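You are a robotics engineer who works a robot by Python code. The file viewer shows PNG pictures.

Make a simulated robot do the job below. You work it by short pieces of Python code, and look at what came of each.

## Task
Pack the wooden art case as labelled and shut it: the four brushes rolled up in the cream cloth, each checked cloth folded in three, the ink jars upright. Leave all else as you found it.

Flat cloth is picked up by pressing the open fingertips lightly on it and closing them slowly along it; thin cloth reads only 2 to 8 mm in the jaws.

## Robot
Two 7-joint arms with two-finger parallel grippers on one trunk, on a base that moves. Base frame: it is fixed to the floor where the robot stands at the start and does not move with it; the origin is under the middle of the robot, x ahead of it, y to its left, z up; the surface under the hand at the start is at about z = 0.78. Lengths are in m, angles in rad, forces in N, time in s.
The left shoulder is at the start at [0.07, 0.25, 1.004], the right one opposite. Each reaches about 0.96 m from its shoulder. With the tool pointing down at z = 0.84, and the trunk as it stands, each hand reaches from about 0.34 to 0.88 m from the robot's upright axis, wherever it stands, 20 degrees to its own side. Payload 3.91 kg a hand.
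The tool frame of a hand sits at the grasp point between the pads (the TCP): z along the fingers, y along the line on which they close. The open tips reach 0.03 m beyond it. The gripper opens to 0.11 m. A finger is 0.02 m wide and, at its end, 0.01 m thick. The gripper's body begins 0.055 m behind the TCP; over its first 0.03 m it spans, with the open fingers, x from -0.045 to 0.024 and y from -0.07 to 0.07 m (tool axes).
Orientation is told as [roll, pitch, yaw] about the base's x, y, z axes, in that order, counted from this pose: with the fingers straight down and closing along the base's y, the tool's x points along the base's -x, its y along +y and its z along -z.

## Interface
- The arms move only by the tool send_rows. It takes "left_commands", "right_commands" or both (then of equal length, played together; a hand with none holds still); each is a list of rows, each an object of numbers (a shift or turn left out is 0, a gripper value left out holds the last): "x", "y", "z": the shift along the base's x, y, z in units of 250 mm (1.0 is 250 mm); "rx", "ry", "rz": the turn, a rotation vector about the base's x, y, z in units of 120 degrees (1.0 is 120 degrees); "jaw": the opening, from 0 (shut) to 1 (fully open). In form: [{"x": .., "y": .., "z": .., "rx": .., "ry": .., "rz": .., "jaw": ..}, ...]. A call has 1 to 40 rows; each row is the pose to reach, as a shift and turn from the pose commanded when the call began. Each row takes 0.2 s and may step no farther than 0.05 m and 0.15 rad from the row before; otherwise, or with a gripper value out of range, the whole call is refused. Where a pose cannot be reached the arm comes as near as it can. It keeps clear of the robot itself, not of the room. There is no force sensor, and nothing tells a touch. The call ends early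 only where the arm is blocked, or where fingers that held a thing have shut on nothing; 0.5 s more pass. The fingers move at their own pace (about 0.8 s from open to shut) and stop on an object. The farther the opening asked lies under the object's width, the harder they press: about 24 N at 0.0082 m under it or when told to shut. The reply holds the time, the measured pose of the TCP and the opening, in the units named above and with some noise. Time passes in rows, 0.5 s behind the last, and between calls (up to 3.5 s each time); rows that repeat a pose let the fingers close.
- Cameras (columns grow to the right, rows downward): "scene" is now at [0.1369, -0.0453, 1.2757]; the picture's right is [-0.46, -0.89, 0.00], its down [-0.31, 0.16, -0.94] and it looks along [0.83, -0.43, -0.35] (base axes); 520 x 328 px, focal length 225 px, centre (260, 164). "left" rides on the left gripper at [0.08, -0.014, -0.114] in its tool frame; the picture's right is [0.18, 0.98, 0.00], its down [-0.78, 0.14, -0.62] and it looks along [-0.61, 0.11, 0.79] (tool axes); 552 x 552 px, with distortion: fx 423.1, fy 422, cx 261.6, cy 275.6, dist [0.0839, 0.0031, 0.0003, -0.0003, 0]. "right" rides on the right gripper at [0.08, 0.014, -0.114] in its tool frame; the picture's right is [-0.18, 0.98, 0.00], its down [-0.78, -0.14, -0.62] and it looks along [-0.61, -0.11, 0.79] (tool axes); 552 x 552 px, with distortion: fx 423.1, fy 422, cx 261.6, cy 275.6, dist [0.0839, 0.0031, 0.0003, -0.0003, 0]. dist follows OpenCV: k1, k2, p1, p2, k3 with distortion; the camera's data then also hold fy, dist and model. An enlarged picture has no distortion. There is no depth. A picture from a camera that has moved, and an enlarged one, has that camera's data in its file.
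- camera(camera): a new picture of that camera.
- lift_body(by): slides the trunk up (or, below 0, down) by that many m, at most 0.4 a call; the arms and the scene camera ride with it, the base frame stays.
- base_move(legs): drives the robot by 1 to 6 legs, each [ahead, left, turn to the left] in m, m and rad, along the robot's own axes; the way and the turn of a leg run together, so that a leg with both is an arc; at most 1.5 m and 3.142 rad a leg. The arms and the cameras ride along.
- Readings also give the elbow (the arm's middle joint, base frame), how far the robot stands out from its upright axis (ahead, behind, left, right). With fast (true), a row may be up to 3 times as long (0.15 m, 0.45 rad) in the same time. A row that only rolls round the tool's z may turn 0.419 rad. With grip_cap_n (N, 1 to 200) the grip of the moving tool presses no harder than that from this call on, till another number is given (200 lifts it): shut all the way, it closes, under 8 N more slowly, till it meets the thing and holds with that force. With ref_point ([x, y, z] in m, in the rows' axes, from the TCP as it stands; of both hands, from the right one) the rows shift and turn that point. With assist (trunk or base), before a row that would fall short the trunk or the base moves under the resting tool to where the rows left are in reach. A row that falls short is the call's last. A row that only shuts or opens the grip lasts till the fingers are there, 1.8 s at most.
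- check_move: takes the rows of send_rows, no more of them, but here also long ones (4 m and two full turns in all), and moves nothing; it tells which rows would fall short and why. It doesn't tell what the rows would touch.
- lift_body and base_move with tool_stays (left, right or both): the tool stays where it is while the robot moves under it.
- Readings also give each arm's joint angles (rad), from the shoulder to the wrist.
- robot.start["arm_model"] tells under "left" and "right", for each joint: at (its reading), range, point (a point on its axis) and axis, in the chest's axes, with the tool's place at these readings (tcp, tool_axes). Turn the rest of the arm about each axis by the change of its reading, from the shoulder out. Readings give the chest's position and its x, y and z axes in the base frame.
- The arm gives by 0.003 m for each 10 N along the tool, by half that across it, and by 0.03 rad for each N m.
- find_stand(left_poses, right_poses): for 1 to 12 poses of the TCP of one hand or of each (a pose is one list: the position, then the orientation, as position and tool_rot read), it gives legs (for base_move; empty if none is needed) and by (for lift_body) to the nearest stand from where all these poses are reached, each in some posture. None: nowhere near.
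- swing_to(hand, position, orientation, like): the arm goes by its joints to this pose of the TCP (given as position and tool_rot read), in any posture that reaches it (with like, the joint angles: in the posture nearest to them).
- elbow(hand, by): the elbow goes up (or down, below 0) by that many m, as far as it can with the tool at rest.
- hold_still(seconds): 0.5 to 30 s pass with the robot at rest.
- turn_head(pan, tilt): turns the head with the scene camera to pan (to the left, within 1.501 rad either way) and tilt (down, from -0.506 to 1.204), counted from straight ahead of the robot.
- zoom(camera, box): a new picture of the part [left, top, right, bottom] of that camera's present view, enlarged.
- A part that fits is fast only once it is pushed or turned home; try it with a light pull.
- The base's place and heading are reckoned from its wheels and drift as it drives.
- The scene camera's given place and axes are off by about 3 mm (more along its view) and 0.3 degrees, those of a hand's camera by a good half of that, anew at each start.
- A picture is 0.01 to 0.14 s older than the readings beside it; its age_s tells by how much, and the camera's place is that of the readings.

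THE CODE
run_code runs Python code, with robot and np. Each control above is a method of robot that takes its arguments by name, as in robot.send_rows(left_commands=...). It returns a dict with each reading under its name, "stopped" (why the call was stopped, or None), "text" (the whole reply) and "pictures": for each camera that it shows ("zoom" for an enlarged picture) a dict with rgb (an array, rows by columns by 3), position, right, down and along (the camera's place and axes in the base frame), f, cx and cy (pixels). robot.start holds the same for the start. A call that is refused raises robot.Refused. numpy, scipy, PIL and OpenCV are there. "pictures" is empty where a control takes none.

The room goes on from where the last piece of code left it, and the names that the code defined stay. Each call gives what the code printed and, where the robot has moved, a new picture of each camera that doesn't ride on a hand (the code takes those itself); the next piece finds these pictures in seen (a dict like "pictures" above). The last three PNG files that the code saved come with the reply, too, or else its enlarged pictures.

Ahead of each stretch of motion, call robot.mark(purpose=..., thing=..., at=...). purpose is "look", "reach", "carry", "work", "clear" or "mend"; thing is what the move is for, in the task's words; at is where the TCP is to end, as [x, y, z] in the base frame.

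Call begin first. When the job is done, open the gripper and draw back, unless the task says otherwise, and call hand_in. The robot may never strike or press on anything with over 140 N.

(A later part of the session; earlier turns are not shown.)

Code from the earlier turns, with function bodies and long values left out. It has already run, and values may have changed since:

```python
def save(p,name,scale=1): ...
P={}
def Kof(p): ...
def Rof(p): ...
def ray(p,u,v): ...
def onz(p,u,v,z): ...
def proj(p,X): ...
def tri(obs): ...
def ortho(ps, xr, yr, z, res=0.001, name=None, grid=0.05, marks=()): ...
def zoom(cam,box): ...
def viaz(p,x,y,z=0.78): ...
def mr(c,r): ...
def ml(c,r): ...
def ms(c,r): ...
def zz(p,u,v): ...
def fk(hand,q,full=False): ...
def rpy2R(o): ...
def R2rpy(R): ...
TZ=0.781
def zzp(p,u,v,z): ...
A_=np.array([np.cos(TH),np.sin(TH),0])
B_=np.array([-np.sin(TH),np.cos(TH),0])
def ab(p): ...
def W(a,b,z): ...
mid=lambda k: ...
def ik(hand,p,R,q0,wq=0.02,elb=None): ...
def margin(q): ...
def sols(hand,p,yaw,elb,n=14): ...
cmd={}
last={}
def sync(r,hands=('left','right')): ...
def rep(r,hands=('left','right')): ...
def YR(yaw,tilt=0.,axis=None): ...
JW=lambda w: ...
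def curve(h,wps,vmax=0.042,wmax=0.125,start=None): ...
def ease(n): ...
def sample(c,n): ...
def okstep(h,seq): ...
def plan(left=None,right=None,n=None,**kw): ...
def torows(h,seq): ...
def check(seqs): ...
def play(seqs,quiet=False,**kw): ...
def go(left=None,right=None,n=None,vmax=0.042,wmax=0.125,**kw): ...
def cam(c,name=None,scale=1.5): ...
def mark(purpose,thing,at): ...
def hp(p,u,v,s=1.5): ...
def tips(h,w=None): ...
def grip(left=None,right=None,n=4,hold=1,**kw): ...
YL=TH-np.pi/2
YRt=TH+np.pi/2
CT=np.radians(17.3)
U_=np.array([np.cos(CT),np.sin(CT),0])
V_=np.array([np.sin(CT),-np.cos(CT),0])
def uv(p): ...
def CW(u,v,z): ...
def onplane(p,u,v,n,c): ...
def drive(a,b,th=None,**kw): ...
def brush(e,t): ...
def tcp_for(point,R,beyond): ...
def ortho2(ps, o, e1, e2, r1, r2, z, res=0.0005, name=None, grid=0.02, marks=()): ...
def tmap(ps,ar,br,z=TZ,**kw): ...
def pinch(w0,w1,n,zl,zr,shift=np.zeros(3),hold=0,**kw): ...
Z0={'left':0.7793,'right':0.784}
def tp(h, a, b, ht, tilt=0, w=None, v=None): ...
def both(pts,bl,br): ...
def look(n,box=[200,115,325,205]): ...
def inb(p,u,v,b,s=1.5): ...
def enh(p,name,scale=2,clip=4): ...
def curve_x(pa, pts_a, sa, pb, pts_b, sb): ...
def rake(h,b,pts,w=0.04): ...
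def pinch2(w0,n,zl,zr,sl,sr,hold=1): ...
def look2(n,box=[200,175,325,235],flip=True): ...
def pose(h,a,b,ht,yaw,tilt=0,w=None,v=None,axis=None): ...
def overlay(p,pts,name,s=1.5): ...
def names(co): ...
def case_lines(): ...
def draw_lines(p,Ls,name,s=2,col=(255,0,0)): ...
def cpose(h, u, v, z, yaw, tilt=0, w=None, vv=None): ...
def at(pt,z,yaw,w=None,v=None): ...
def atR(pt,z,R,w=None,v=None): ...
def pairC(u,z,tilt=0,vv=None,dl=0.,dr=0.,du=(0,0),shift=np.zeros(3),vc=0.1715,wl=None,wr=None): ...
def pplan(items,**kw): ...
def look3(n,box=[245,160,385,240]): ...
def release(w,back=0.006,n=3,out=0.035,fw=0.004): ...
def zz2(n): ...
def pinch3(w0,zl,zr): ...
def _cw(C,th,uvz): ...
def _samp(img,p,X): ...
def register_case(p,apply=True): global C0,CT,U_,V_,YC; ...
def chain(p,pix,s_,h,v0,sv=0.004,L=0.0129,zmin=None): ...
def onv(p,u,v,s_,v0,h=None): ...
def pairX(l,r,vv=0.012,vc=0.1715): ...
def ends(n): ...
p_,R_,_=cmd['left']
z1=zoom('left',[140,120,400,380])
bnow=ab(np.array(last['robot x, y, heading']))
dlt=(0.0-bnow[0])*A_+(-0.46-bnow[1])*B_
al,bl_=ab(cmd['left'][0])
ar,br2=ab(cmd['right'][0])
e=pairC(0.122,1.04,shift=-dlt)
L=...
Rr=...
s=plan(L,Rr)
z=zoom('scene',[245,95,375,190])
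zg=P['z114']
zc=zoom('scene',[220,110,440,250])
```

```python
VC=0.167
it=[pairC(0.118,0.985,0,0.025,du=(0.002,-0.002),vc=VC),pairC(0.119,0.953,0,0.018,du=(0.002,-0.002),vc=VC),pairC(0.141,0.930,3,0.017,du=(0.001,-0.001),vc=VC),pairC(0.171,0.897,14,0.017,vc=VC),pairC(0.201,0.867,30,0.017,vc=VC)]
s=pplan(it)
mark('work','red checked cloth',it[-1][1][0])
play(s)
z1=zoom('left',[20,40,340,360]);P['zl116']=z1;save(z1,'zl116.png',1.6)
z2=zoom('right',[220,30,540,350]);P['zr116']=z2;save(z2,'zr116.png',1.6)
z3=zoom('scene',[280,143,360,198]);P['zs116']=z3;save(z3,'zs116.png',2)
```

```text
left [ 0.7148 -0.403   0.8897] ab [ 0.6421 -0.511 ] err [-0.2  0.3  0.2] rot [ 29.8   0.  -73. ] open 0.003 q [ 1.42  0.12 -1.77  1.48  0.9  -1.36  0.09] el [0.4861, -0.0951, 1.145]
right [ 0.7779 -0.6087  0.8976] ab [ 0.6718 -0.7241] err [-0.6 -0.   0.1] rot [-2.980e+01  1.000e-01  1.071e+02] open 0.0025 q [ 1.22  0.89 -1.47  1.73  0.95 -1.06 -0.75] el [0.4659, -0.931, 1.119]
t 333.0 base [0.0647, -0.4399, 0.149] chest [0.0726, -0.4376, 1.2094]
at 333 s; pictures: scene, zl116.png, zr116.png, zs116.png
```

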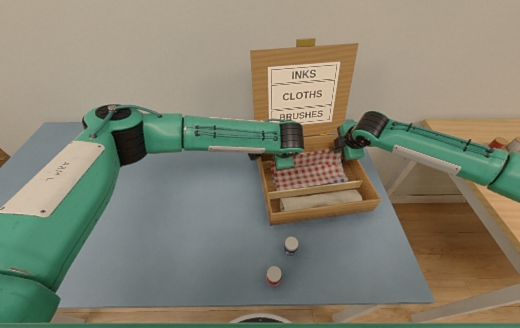

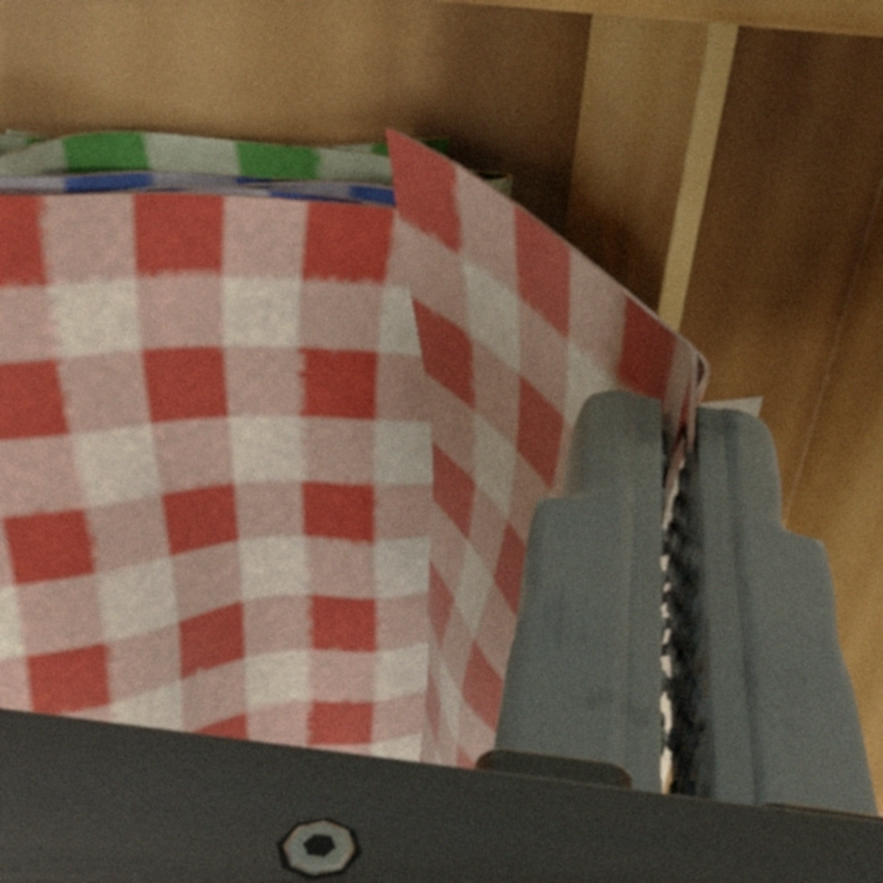

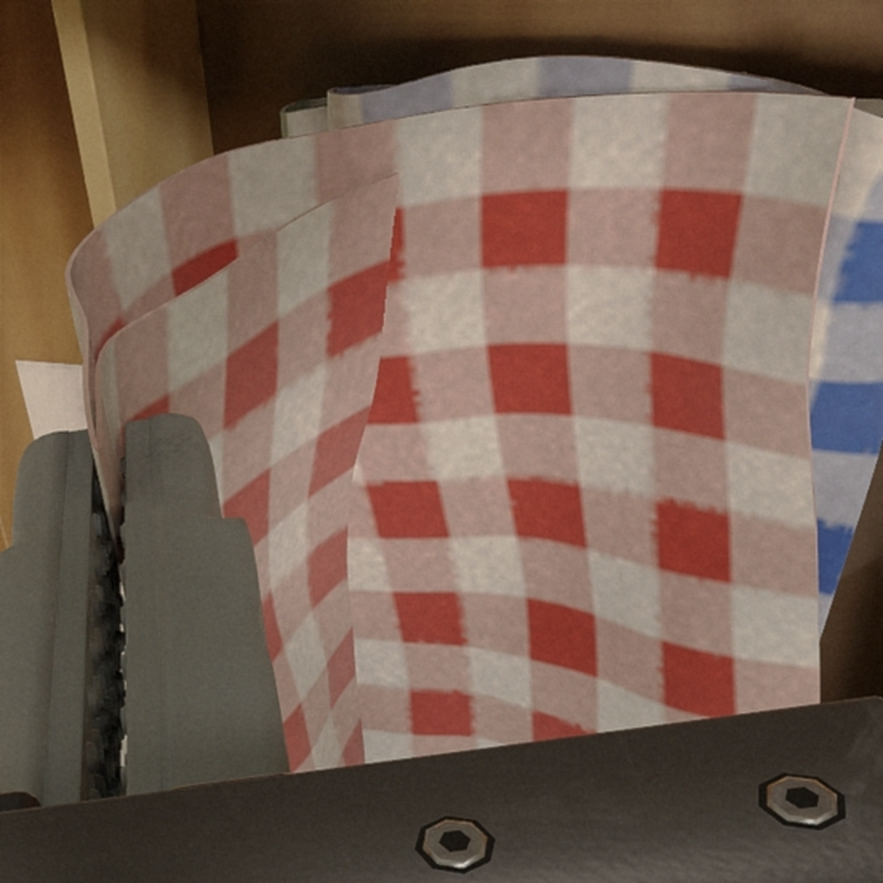

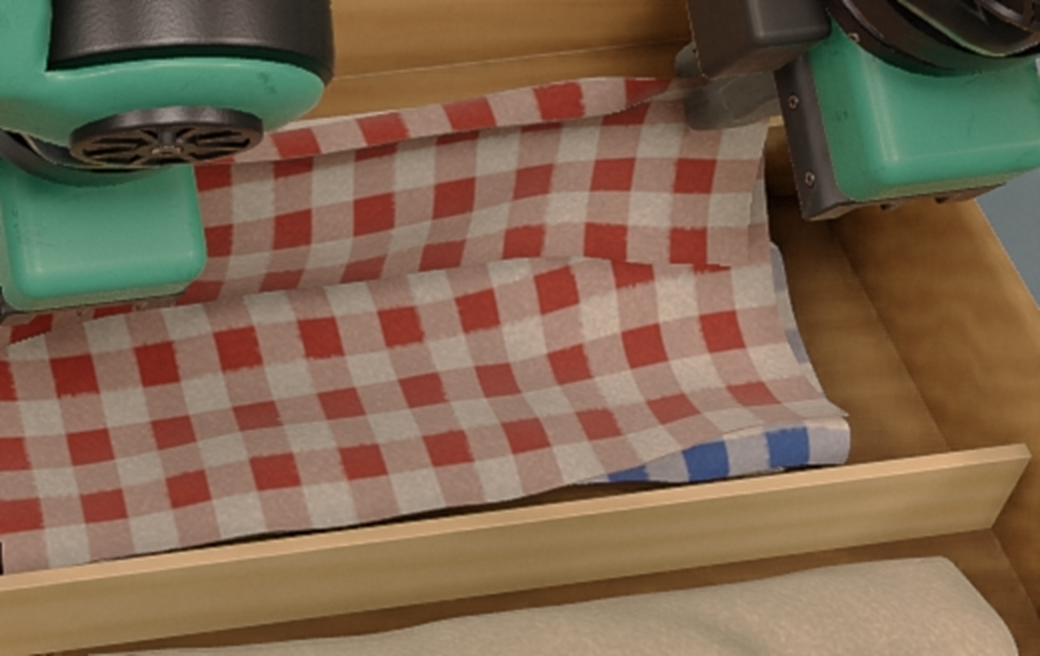

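```python
for q in [(10,568),(260,535),(480,505),(680,447),(845,415)]: print('hem',uv(zzp(P['zs116'],*q,0.803)))
for k,q in zip((0,1,2,3,4,5),[(387,128),(399,215),(413,297),(425,372),(433,440),(433,505)]):
    print('L',k,[onv(P['zl116'],*q,1.6,v0+k*0.0127,'left') for v0 in (0.037,)])
for k,q in zip((0,1,2,3,4,5),[(398,173),(390,263),(380,335),(370,405),(357,467),(349,530)]):
    print('R',k,[onv(P['zr116'],*q,1.6,v0-k*0.0125,'right') for v0 in (0.299,)])
print('R long');x=chain(P['zr116'],[(853,97),(757,95),(670,95),(574,98),(484,106),(395,120),(317,135),(229,153),(160,187),(105,222),(72,262)],1.6,'right',0.301)
print('L long');x=chain(P['zl116'],[(42,197),(133,194),(222,195),(308,200),(394,207)],1.6,'left',0.047)
```

```text
hem [0.109  0.0452 0.803 ]
hem [0.1092 0.1184 0.803 ]
hem [0.1097 0.1841 0.803 ]
hem [0.1208 0.2489 0.803 ]
hem [0.1246 0.3017 0.803 ]
L 0 [array([0.186, 0.037, 0.797])]
L 1 [array([0.187, 0.05 , 0.799])]
L 2 [array([0.189, 0.062, 0.802])]
L 3 [array([0.191, 0.075, 0.805])]
L 4 [array([0.192, 0.088, 0.806])]
L 5 [array([0.192, 0.1  , 0.808])]
R 0 [array([0.179, 0.299, 0.814])]
R 1 [array([0.18 , 0.286, 0.816])]
R 2 [array([0.183, 0.274, 0.814])]
R 3 [array([0.186, 0.262, 0.813])]
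R 4 [array([0.189, 0.249, 0.812])]
R 5 [array([0.191, 0.236, 0.814])]
R long
   [0.124 0.302 0.798]
   [0.136 0.301 0.793]
   [0.148 0.301 0.788]
   [0.161 0.301 0.79 ]
   [0.173 0.302 0.794]
   [0.185 0.302 0.799]
   [0.194 0.303 0.808]
   [0.205 0.303 0.815]
   [0.212 0.302 0.826]
   [0.214 0.301 0.839]
   [0.212 0.3   0.852]
L long
   [0.135 0.046 0.802]
   [0.147 0.047 0.798]
   [0.16  0.047 0.797]
   [0.173 0.048 0.798]
   [0.185 0.047 0.802]
at 333 s; pictures: none, as the robot has not moved
```

```python
it=[pairX((0.205,0.861,33),(0.209,0.861,33),0.008,VC),pairX((0.187,0.843,33),(0.191,0.843,33),0.012,VC),pairX((0.165,0.826,33),(0.167,0.825,33),0.012,VC),pairX((0.141,0.819,33),(0.141,0.819,33),0.01,VC)]
s=pplan(it)
mark('work','red checked cloth',it[-1][1][0])
play(s)
ends(117)
```

```text
left [ 0.6561 -0.4203  0.841 ] ab [ 0.5814 -0.5188] err [-0.3  1.1  0.3] rot [ 32.9   0.2 -73. ] open 0.003 q [ 1.35  0.09 -1.86  1.6   0.75 -1.41  0.28] el [0.4821, -0.104, 1.114]
right [ 0.7198 -0.6261  0.8492] ab [ 0.6117 -0.7321] err [-0.1  0.7  0.5] rot [-33.    0.2 107. ] open 0.0025 q [ 1.08  0.99 -1.48  1.88  0.73 -0.98 -0.6 ] el [0.4279, -0.962, 1.098]
t 335.4 base [0.0647, -0.4399, 0.149] chest [0.0721, -0.4375, 1.208]
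at 335 s; pictures: scene, zl117.png, zr117.png, zs117.png
```

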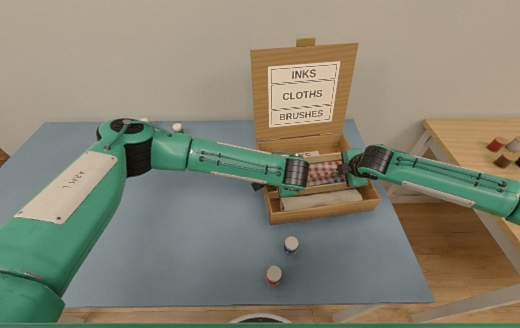

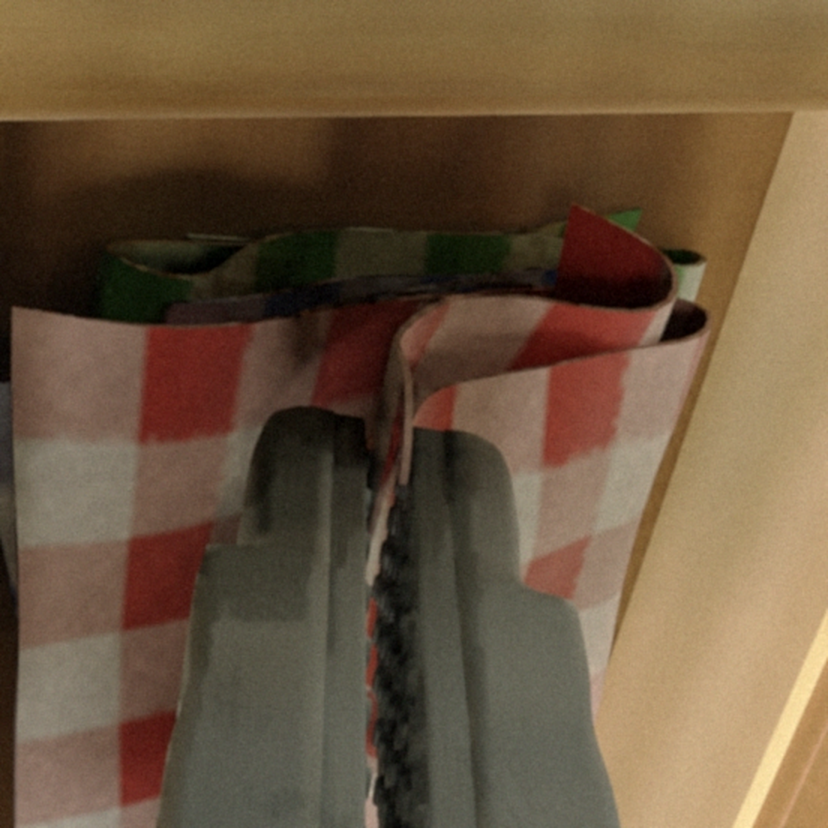

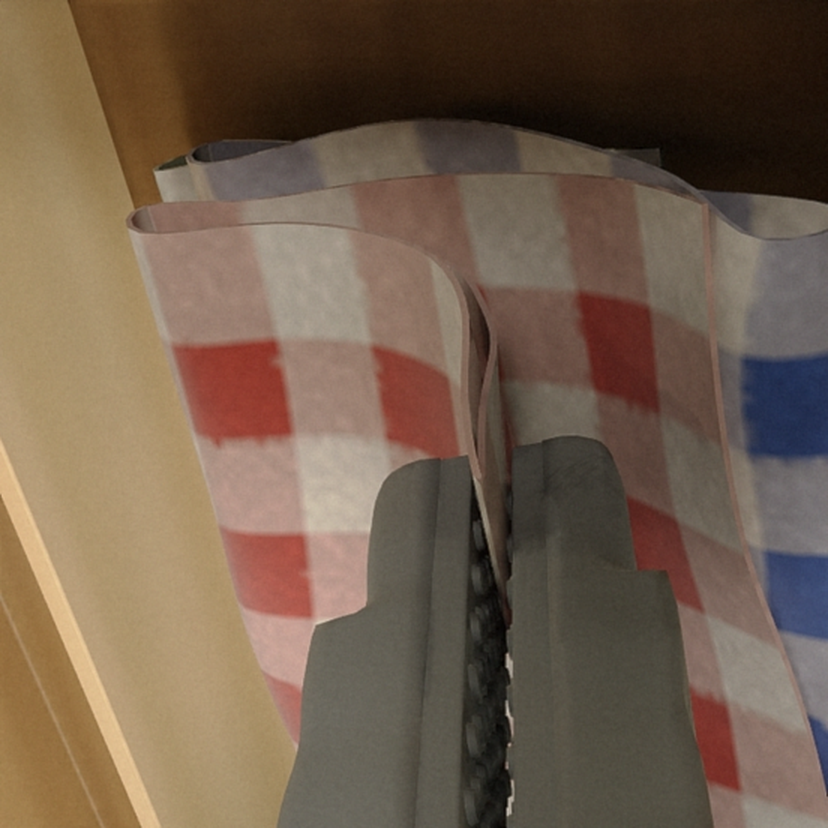

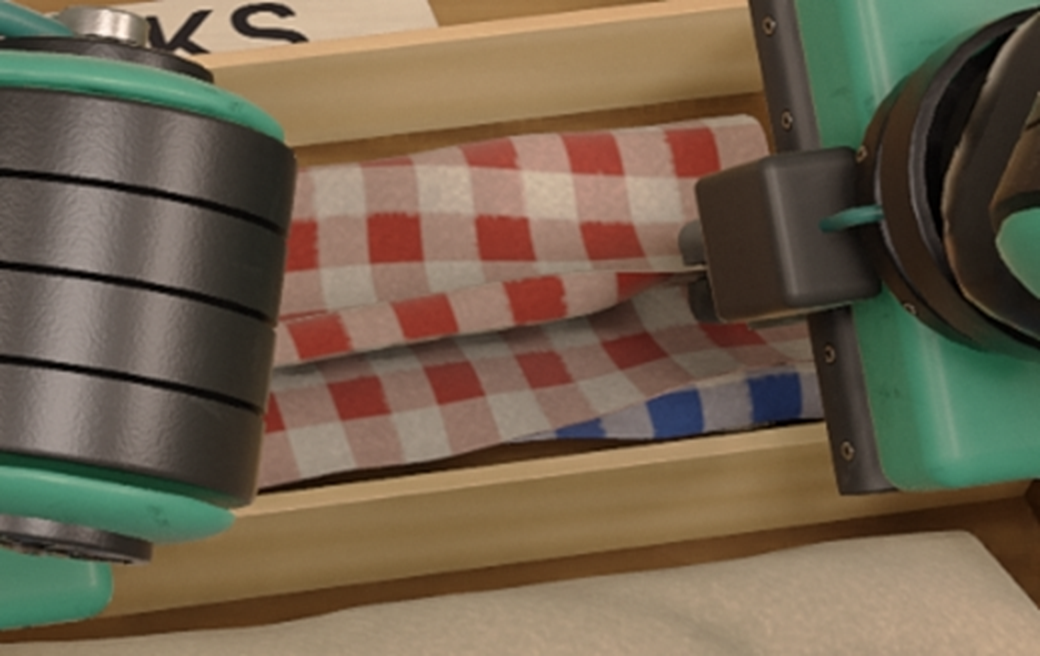

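```python
p=P['zl117'];dz=Z0['left']-TZ
for nm,q,z_ in [('hem',(12,307),0.804),('19|20',(147,323),0.803),('18|19',(252,322),0.799),('17|18',(335,305),0.797),('back fold',(707,322),0.805),('top a',(632,347),0.807),('top b',(550,366),0.808),('top c',(455,385),0.811),('flap corner',(573,205),0.798),('flap bend',(676,285),0.805),('green back',(704,258),0.792),('green front',(105,248),0.792)]:
    print(nm,uv(onz(*hp(p,*q,1.5),z_+dz)))
print(uv(tips('left').mean(0)))
z1=zoom('left',[240,110,380,250]);save(z1,'zl117b.png',1.6)
p=P['zr117'];dz=Z0['right']-TZ
for nm,q,z_ in [('hem',(707,200),0.80),('back fold',(128,222),0.803)]:
    print('R',nm,uv(onz(*hp(p,*q,1.5),z_+dz)))
```

```text
hem [0.1061 0.0402 0.8005]
19|20 [0.1209 0.0435 0.7995]
18|19 [0.1357 0.0464 0.7955]
17|18 [0.1476 0.0463 0.7935]
back fold [0.2002 0.0491 0.8015]
top a [0.1858 0.0503 0.8035]
top b [0.172  0.0509 0.8045]
top c [0.1556 0.0501 0.8075]
flap corner [0.1787 0.0357 0.7945]
flap bend [0.1924 0.0436 0.8015]
green back [0.2108 0.0466 0.7885]
green front [0.1212 0.0402 0.7885]
[0.141  0.0583 0.8158]
R hem [0.1242 0.303  0.8045]
R back fold [0.2035 0.2999 0.8075]
at 335 s; pictures: zl117b.png
```

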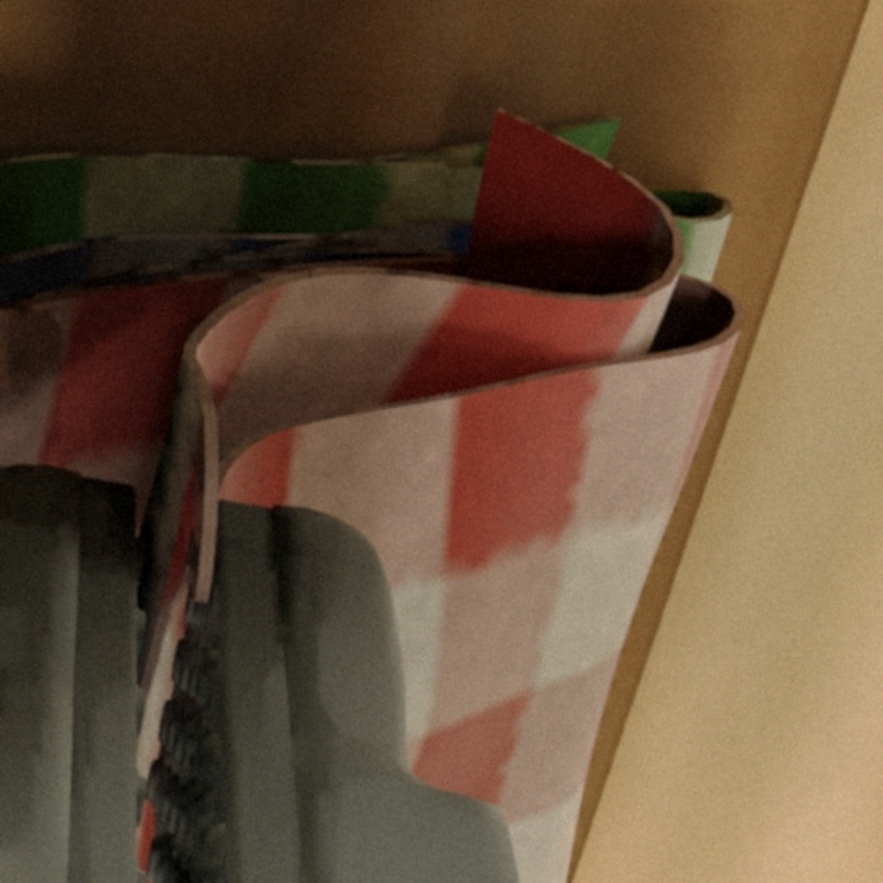

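```python
D=0.2135
play(pplan([pairX((0.119,0.821,26),(0.135,0.819,32),0.006,VC)]))
ends(118)
```

```text
left [ 0.6382 -0.4271  0.8442] ab [ 0.5626 -0.5227] err [-0.4  0.6 -0.3] rot [ 26.   -0.1 -73. ] open 0.003 q [ 1.34  0.11 -1.81  1.61  0.86 -1.41  0.24] el [0.481, -0.1001, 1.1119]
right [ 0.7146 -0.6275  0.8489] ab [ 0.6064 -0.7326] err [ 0.2  0.2 -0. ] rot [-3.18e+01 -1.00e-01  1.07e+02] open 0.0025 q [ 1.08  0.99 -1.48  1.89  0.75 -0.99 -0.61] el [0.427, -0.9642, 1.1]
t 336.9 base [0.0647, -0.4399, 0.149] chest [0.0722, -0.4375, 1.208]
at 337 s; pictures: scene, zl118.png, zr118.png, zs118.png
```

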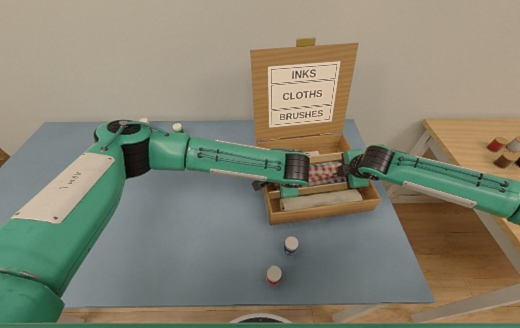

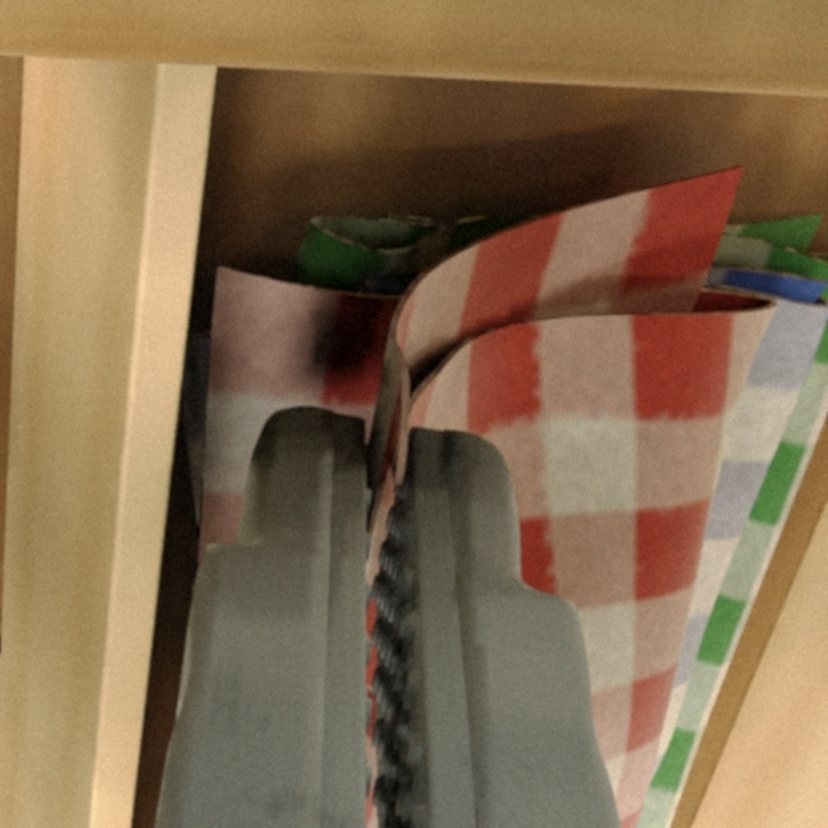

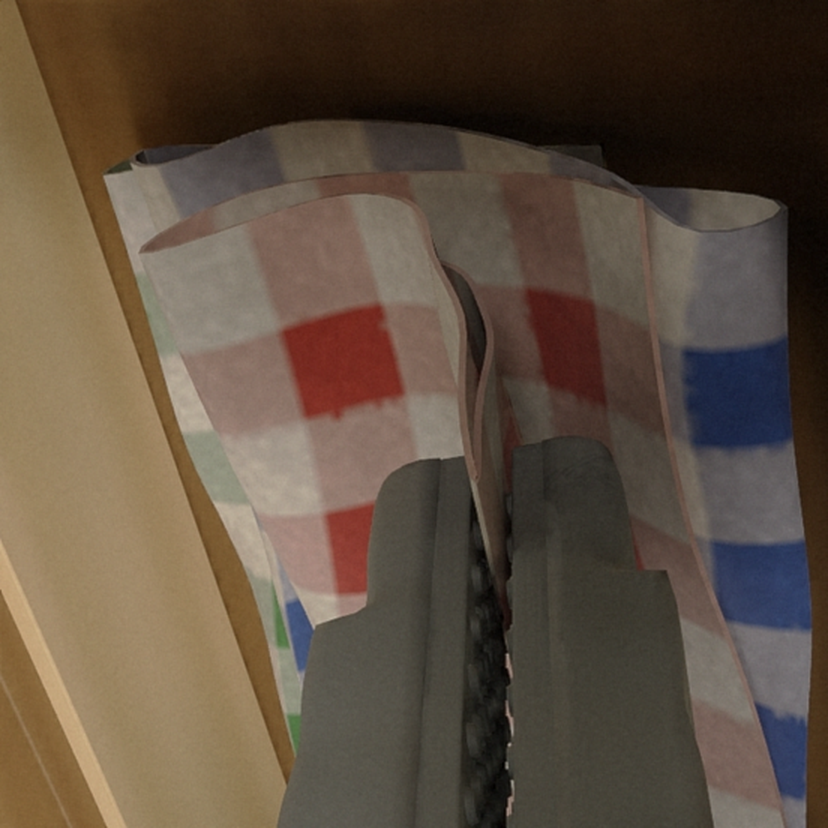

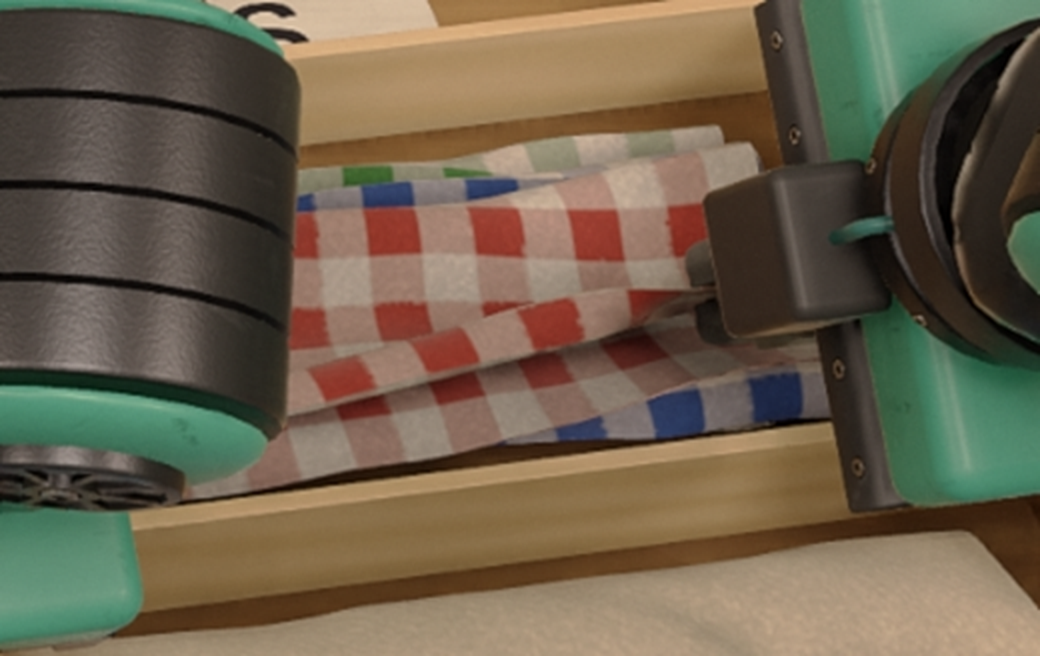

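```python
mark('clear','red checked cloth',cmd['right'][0]+[0,0,0.03])
play(release(0.022,back=0.007,fw=0.002))
ends(119)
```

```text
left [ 0.6275 -0.43    0.8792] ab [ 0.5516 -0.5238] err [-0.6  0.9  0.2] rot [ 25.9   0.1 -73. ] open 0.0221 q [ 1.4   0.11 -1.78  1.68  0.92 -1.46  0.26] el [0.485, -0.097, 1.1339]
right [ 0.7003 -0.6317  0.8827] ab [ 0.5916 -0.7345] err [-0.1  0.3  0.4] rot [-31.7   0.3 107. ] open 0.0216 q [ 1.14  1.04 -1.48  1.98  0.79 -1.04 -0.6 ] el [0.4197, -0.975, 1.117]
t 338.7 base [0.0647, -0.4399, 0.149] chest [0.0717, -0.4377, 1.2076]
at 339 s; pictures: scene, zl119.png, zr119.png, zs119.png
```

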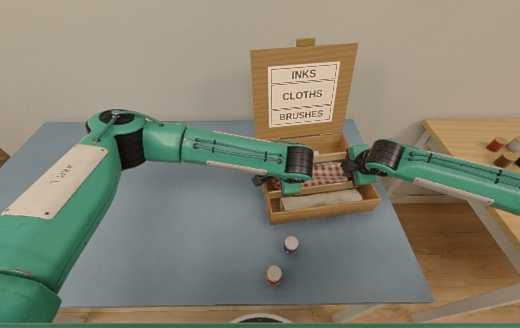

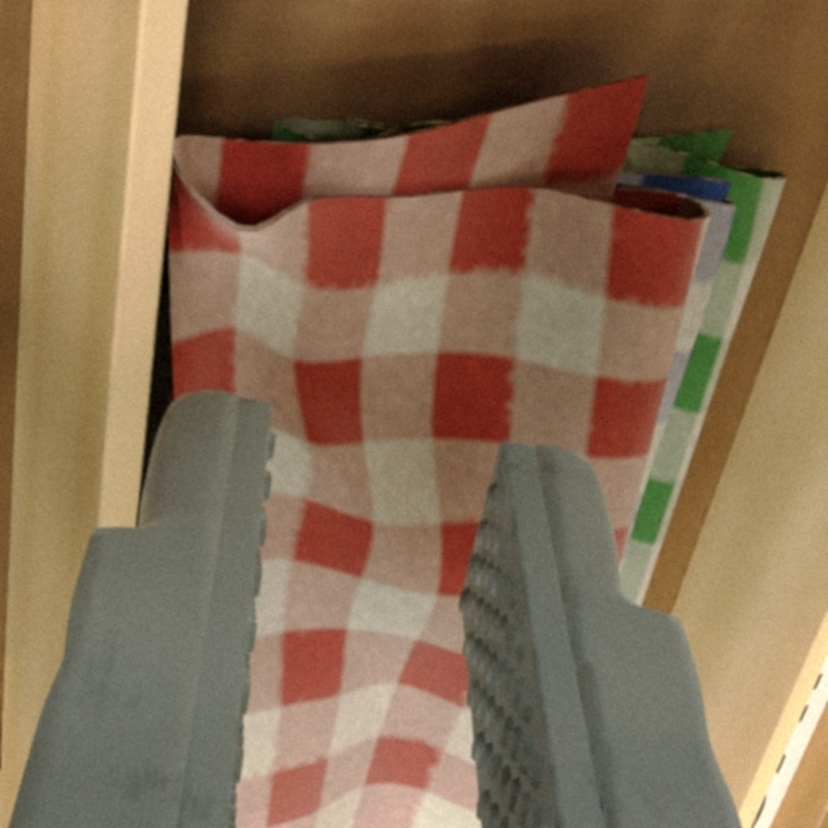

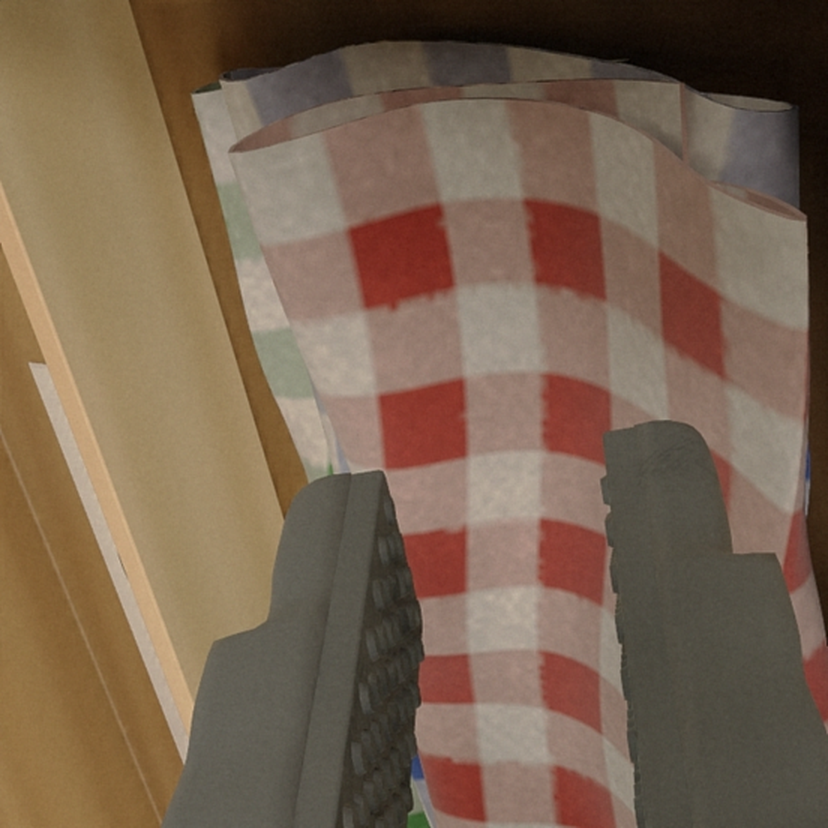

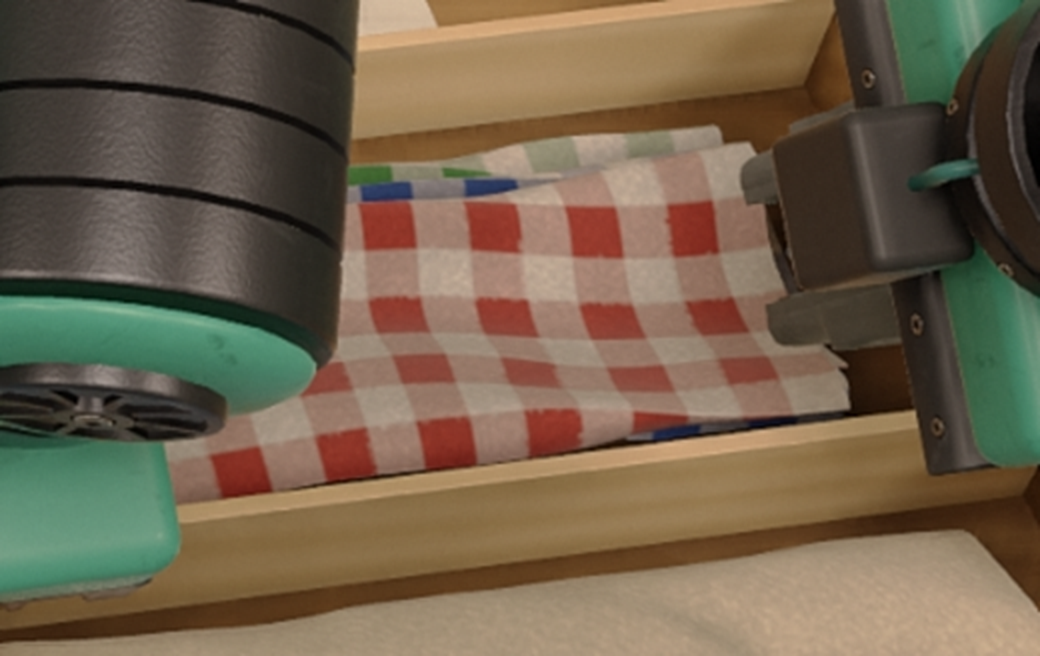

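```python
z=zoom('scene',[245,225,325,295]);P['zj1']=z;save(z,'zj1.png',2)
print(z['rgb'].shape)
cam('scene','s120')
```

```text
(328, 520, 3)
at 339 s; pictures: zj1.png, s120.png
```

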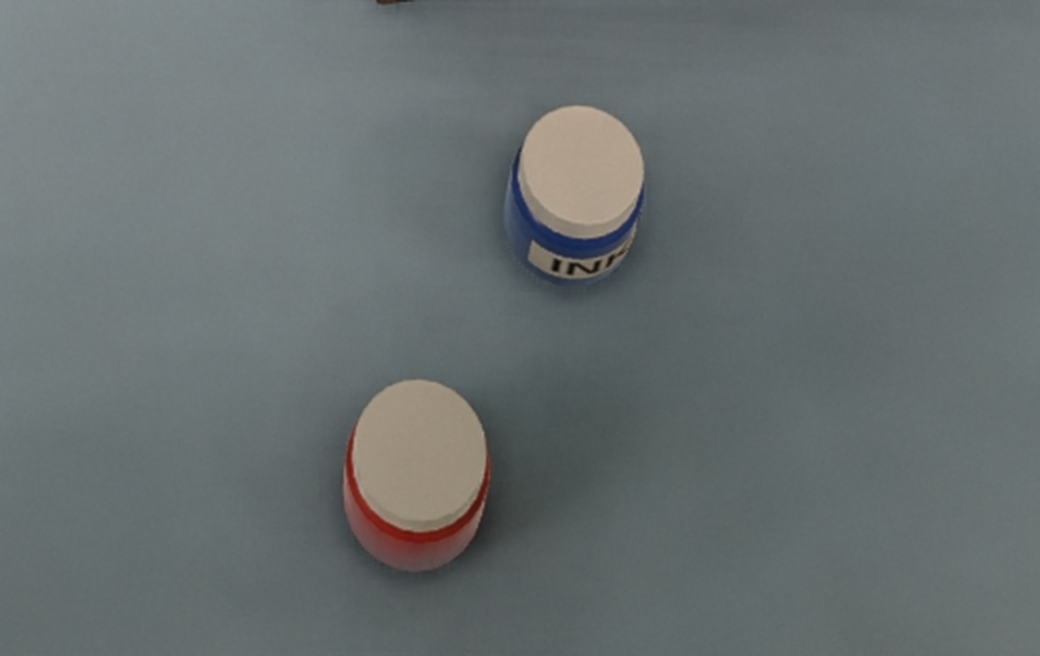

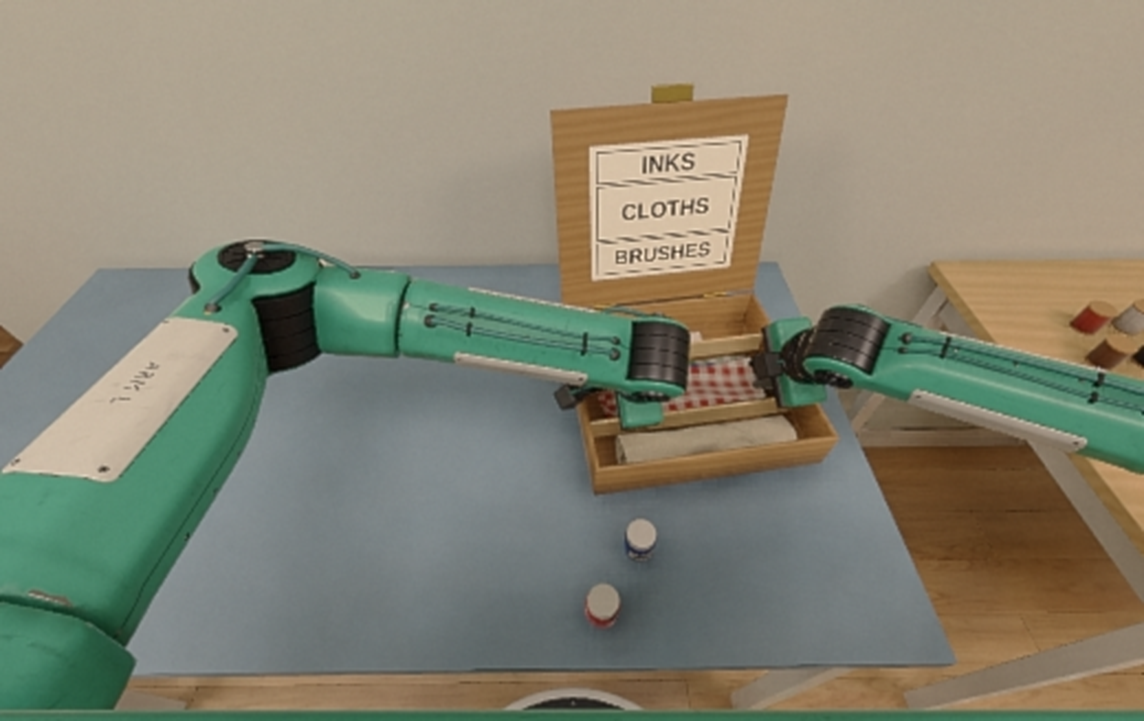

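```python
p=P['zj1'];J={}
for nm,pts,bot,sides in [('blue',[(520,163),(644,167),(579,105),(583,224)],(574,286),[(505,215),(647,200)]),('red',[(353,450),(487,452),(419,379),(421,521)],(416,572),[(343,490),(491,470)])]:
    X=np.array([zzp(p,*q,0.828) for q in pts]);c=X.mean(0);J[nm]=c
    print(nm,np.round(c,4),ab(c),uv(c),'cap dia',np.round([np.linalg.norm(X[0]-X[1]),np.linalg.norm(X[2]-X[3])],4),'foot dist',round(np.linalg.norm((zzp(p,*bot,0.784)-c)[:2]),4),'body',round(np.linalg.norm(zzp(p,*sides[0],0.80)-zzp(p,*sides[1],0.80)),4))
def jpose(h,c,zbase,yaw,lean,up=0.,w=None,v=None,gh=0.031):
    # TCP on the jar's axis, gh above its foot; the hand leans by 'lean' degrees toward its camera side
    R=YR(yaw,np.radians(-lean),[-np.sin(yaw),np.cos(yaw),0])
    p=np.array([c[0],c[1],zbase+gh+up+Z0[h]-TZ-(0.001 if h=='right' else -0.001)])
    return (p,R,w) if v is None else (p,R,w,v)
YB=np.radians(35);YRd=np.radians(-35)
Rr=[cpose('right',0.10,0.262,0.895,CT+np.radians(70),20,0.04),jpose('right',J['blue'],TZ,YB+0.15,15,0.12,0.062),jpose('right',J['blue'],TZ,YB,15,0.06,0.062)]
L=[cpose('left',0.09,0.04,0.895,CT-np.radians(80),18,0.04),jpose('left',J['red']+B_*0.17+A_*0.06,TZ,YRd-0.2,15,0.11,0.062)]
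s=plan(L,Rr);check(s)
for l,r in zip(s['left'],s['right']): print(ab(l[0]),round(l[0][2],3),ab(r[0]),round(r[0][2],3),round(np.linalg.norm(l[0]-r[0]),3))
```

```text
blue [ 0.4533 -0.4683  0.828 ] [ 0.3735 -0.5341] [-0.0832  0.0443  0.828 ] cap dia [0.0363 0.0356] foot dist 0.0199 body 0.0436
red [ 0.3686 -0.4296  0.828 ] [ 0.296  -0.4825] [-0.1527 -0.0176  0.828 ] cap dia [0.036  0.0356] foot dist 0.0198 body 0.0418
16 rows: every row is in reach
[ 0.5507 -0.5234] 0.886 [ 0.5914 -0.7347] 0.888 0.215
[ 0.5473 -0.5197] 0.9 [ 0.5898 -0.7338] 0.9 0.218
[ 0.5417 -0.5137] 0.914 [ 0.586  -0.7316] 0.913 0.222
[ 0.5348 -0.5063] 0.92 [ 0.5808 -0.7285] 0.923 0.227
[ 0.5265 -0.4974] 0.92 [ 0.5746 -0.7247] 0.928 0.233
[ 0.5166 -0.4866] 0.92 [ 0.5602 -0.7127] 0.93 0.23
[ 0.505  -0.4741] 0.92 [ 0.5354 -0.69  ] 0.931 0.218
[ 0.4919 -0.4598] 0.92 [ 0.504  -0.6602] 0.932 0.201
[ 0.4771 -0.4438] 0.92 [ 0.4695 -0.6272] 0.934 0.184
[ 0.4607 -0.4261] 0.92 [ 0.4355 -0.5944] 0.934 0.171
[ 0.4428 -0.4067] 0.92 [ 0.4059 -0.5656] 0.935 0.164
[ 0.4234 -0.3856] 0.92 [ 0.3841 -0.5444] 0.935 0.164
[ 0.4024 -0.3629] 0.92 [ 0.3739 -0.5344] 0.935 0.175
[ 0.38   -0.3385] 0.92 [ 0.3735 -0.5341] 0.918 0.196
[ 0.3634 -0.3205] 0.92 [ 0.3735 -0.5341] 0.888 0.216
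[ 0.356  -0.3125] 0.92 [ 0.3735 -0.5341] 0.876 0.227
at 339 s; pictures: scene
```

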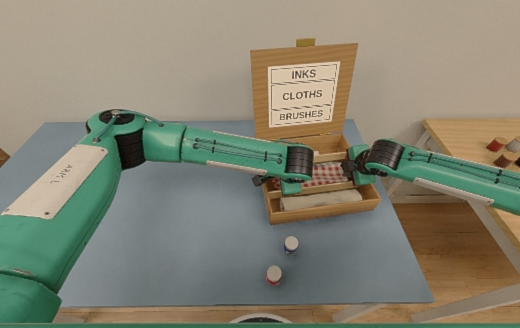

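```python
FZ=0.787;UI=0.265
VJ=dict(yellow=0.058,red=0.128,green=0.218,blue=0.288)
def slot(nm): return CW(UI,VJ[nm],0)
def chk(**hs):
    r=robot.check_move(**{h+'_commands':torows(h,[(q[0],q[1],JW(q[2]) if q[2] is not None else 0.5) for q in w]) for h,w in hs.items()});print(r['text'][:600])
L=[cpose('left',0.09,0.03,0.895,CT-np.radians(80),18,0.04),jpose('left',J['red']+B_*0.2+A_*0.06,TZ,YRd-0.2,15,0.11,0.062)]
L2=L+[jpose('left',J['red'],TZ,YRd,15,0.07,0.062),jpose('left',J['red'],TZ,YRd,15,0.0,0.062),jpose('left',J['red'],TZ,YRd,15,0.1,0.062),jpose('left',slot('red'),FZ,CT,15,0.09,0.062),jpose('left',slot('red'),FZ,CT,15,0.0,0.062)]
R2=Rr+[jpose('right',J['blue'],TZ,YB,15,0.0,0.062),jpose('right',slot('blue'),FZ,CT,15,0.09,0.062),jpose('right',slot('blue'),FZ,CT,15,0.0,0.062),jpose('right',slot('blue'),FZ,CT,15,0.09,0.062)]
chk(left=L2,right=R2)
```

```text
every row is in reach
at 339 s; pictures: scene
```

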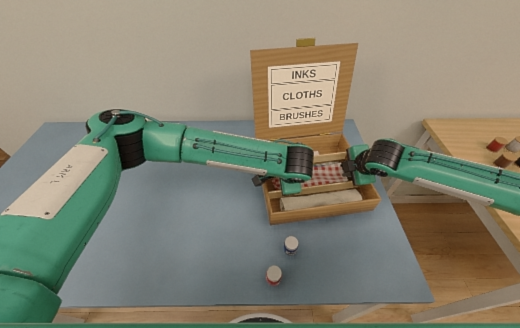

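```python
mark('reach','blue ink jar',jpose('right',J['blue'],TZ,YB,15)[0])
go(L,Rr)
cam('right','r121')
z=zoom('scene',[262,150,372,225]);P['z121']=z;save(z,'z121.png',2)
```

```text
left [ 0.3955 -0.2215  0.92  ] ab [ 0.3555 -0.2813] err [-0.8  1.2  0.5] rot [  0.2 -15.  -46.6] open 0.0621 q [ 1.2   0.99 -1.59  2.51  1.03 -1.33  0.59] el [0.272, 0.172, 1.123]
right [ 0.4535 -0.4677  0.8761] ab [ 0.3738 -0.5335] err [0.2 0.6 0.6] rot [  0.2 -14.8  35.3] open 0.0614 q [ 0.94  0.66 -1.45  2.36  0.78 -1.61  1.14] el [0.4698, -0.8599, 1.017]
t 342.8 base [0.0647, -0.4399, 0.149] chest [0.0707, -0.4354, 1.2089]
at 343 s; pictures: scene, r121.png, z121.png
```

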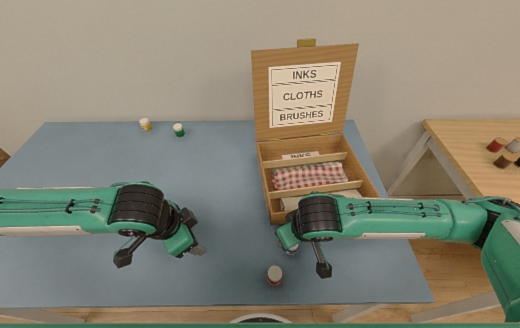

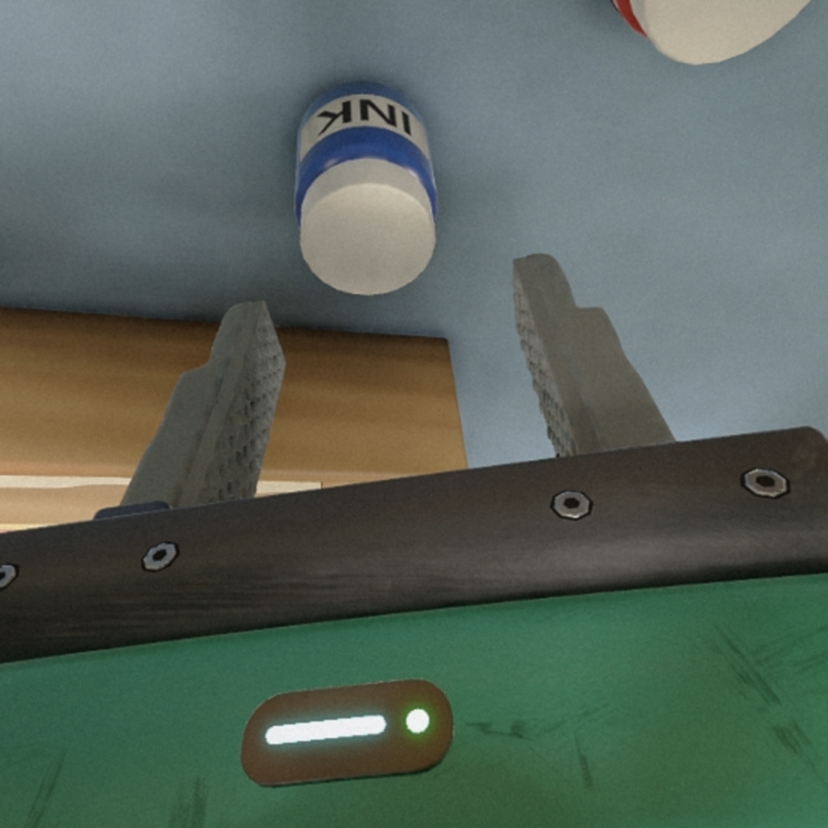

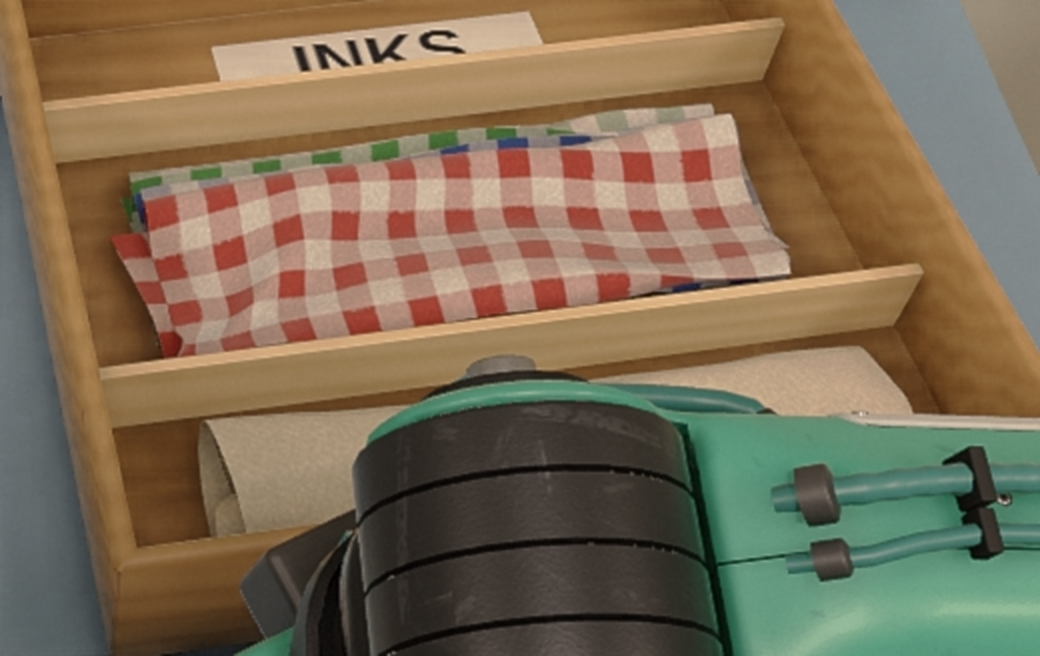

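```python
def capc(p,pts,h,ztop=0.828):
    X=np.array([onz(*hp(p,*q),ztop+Z0[h]-TZ-(0.001 if h=='right' else -0.001)) for q in pts]);c=X.mean(0)
    print('cap',np.round(c,4),'dia',np.round([np.linalg.norm(X[0]-X[1]),np.linalg.norm(X[2]-X[3])],4));return c
cb=capc(P['r121'],[(300,237),(436,237),(368,181),(368,295)],'right');print('diff',np.round((cb-J['blue'])*1000,1))
go(right=[jpose('right',cb,TZ,YB,15,0.02,0.062,0.025),jpose('right',cb,TZ,YB,15,0.0,0.062,0.012)])
p_,R_,_=cmd['right'];play({'right':[(p_,R_,JW(w)) for w in (0.05,0.042,0.03)]})
cam('right','r122')
```

```text
cap [ 0.4509 -0.4732  0.8315] dia [0.0346 0.035 ]
diff [-2.4 -4.9  3.5]
right [ 0.4504 -0.4723  0.816 ] ab [ 0.37   -0.5376] err [-0.5  0.9  0.5] rot [  0.3 -14.8  35.3] open 0.0614 q [ 0.86  0.68 -1.53  2.28  0.65 -1.5   1.11] el [0.45, -0.87, 0.9969]
t 344.3 base [0.0647, -0.4399, 0.149] chest [0.0707, -0.4354, 1.2085]
right [ 0.4507 -0.4724  0.8161] ab [ 0.3703 -0.5377] err [-0.2  0.8  0.6] rot [  0.2 -14.8  35. ] open 0.0384 q [ 0.86  0.68 -1.53  2.28  0.65 -1.5   1.12] el [0.45, -0.87, 0.9969]
t 345.8 base [0.0647, -0.4399, 0.149] chest [0.0707, -0.4355, 1.2085]
at 346 s; pictures: scene, r122.png
```

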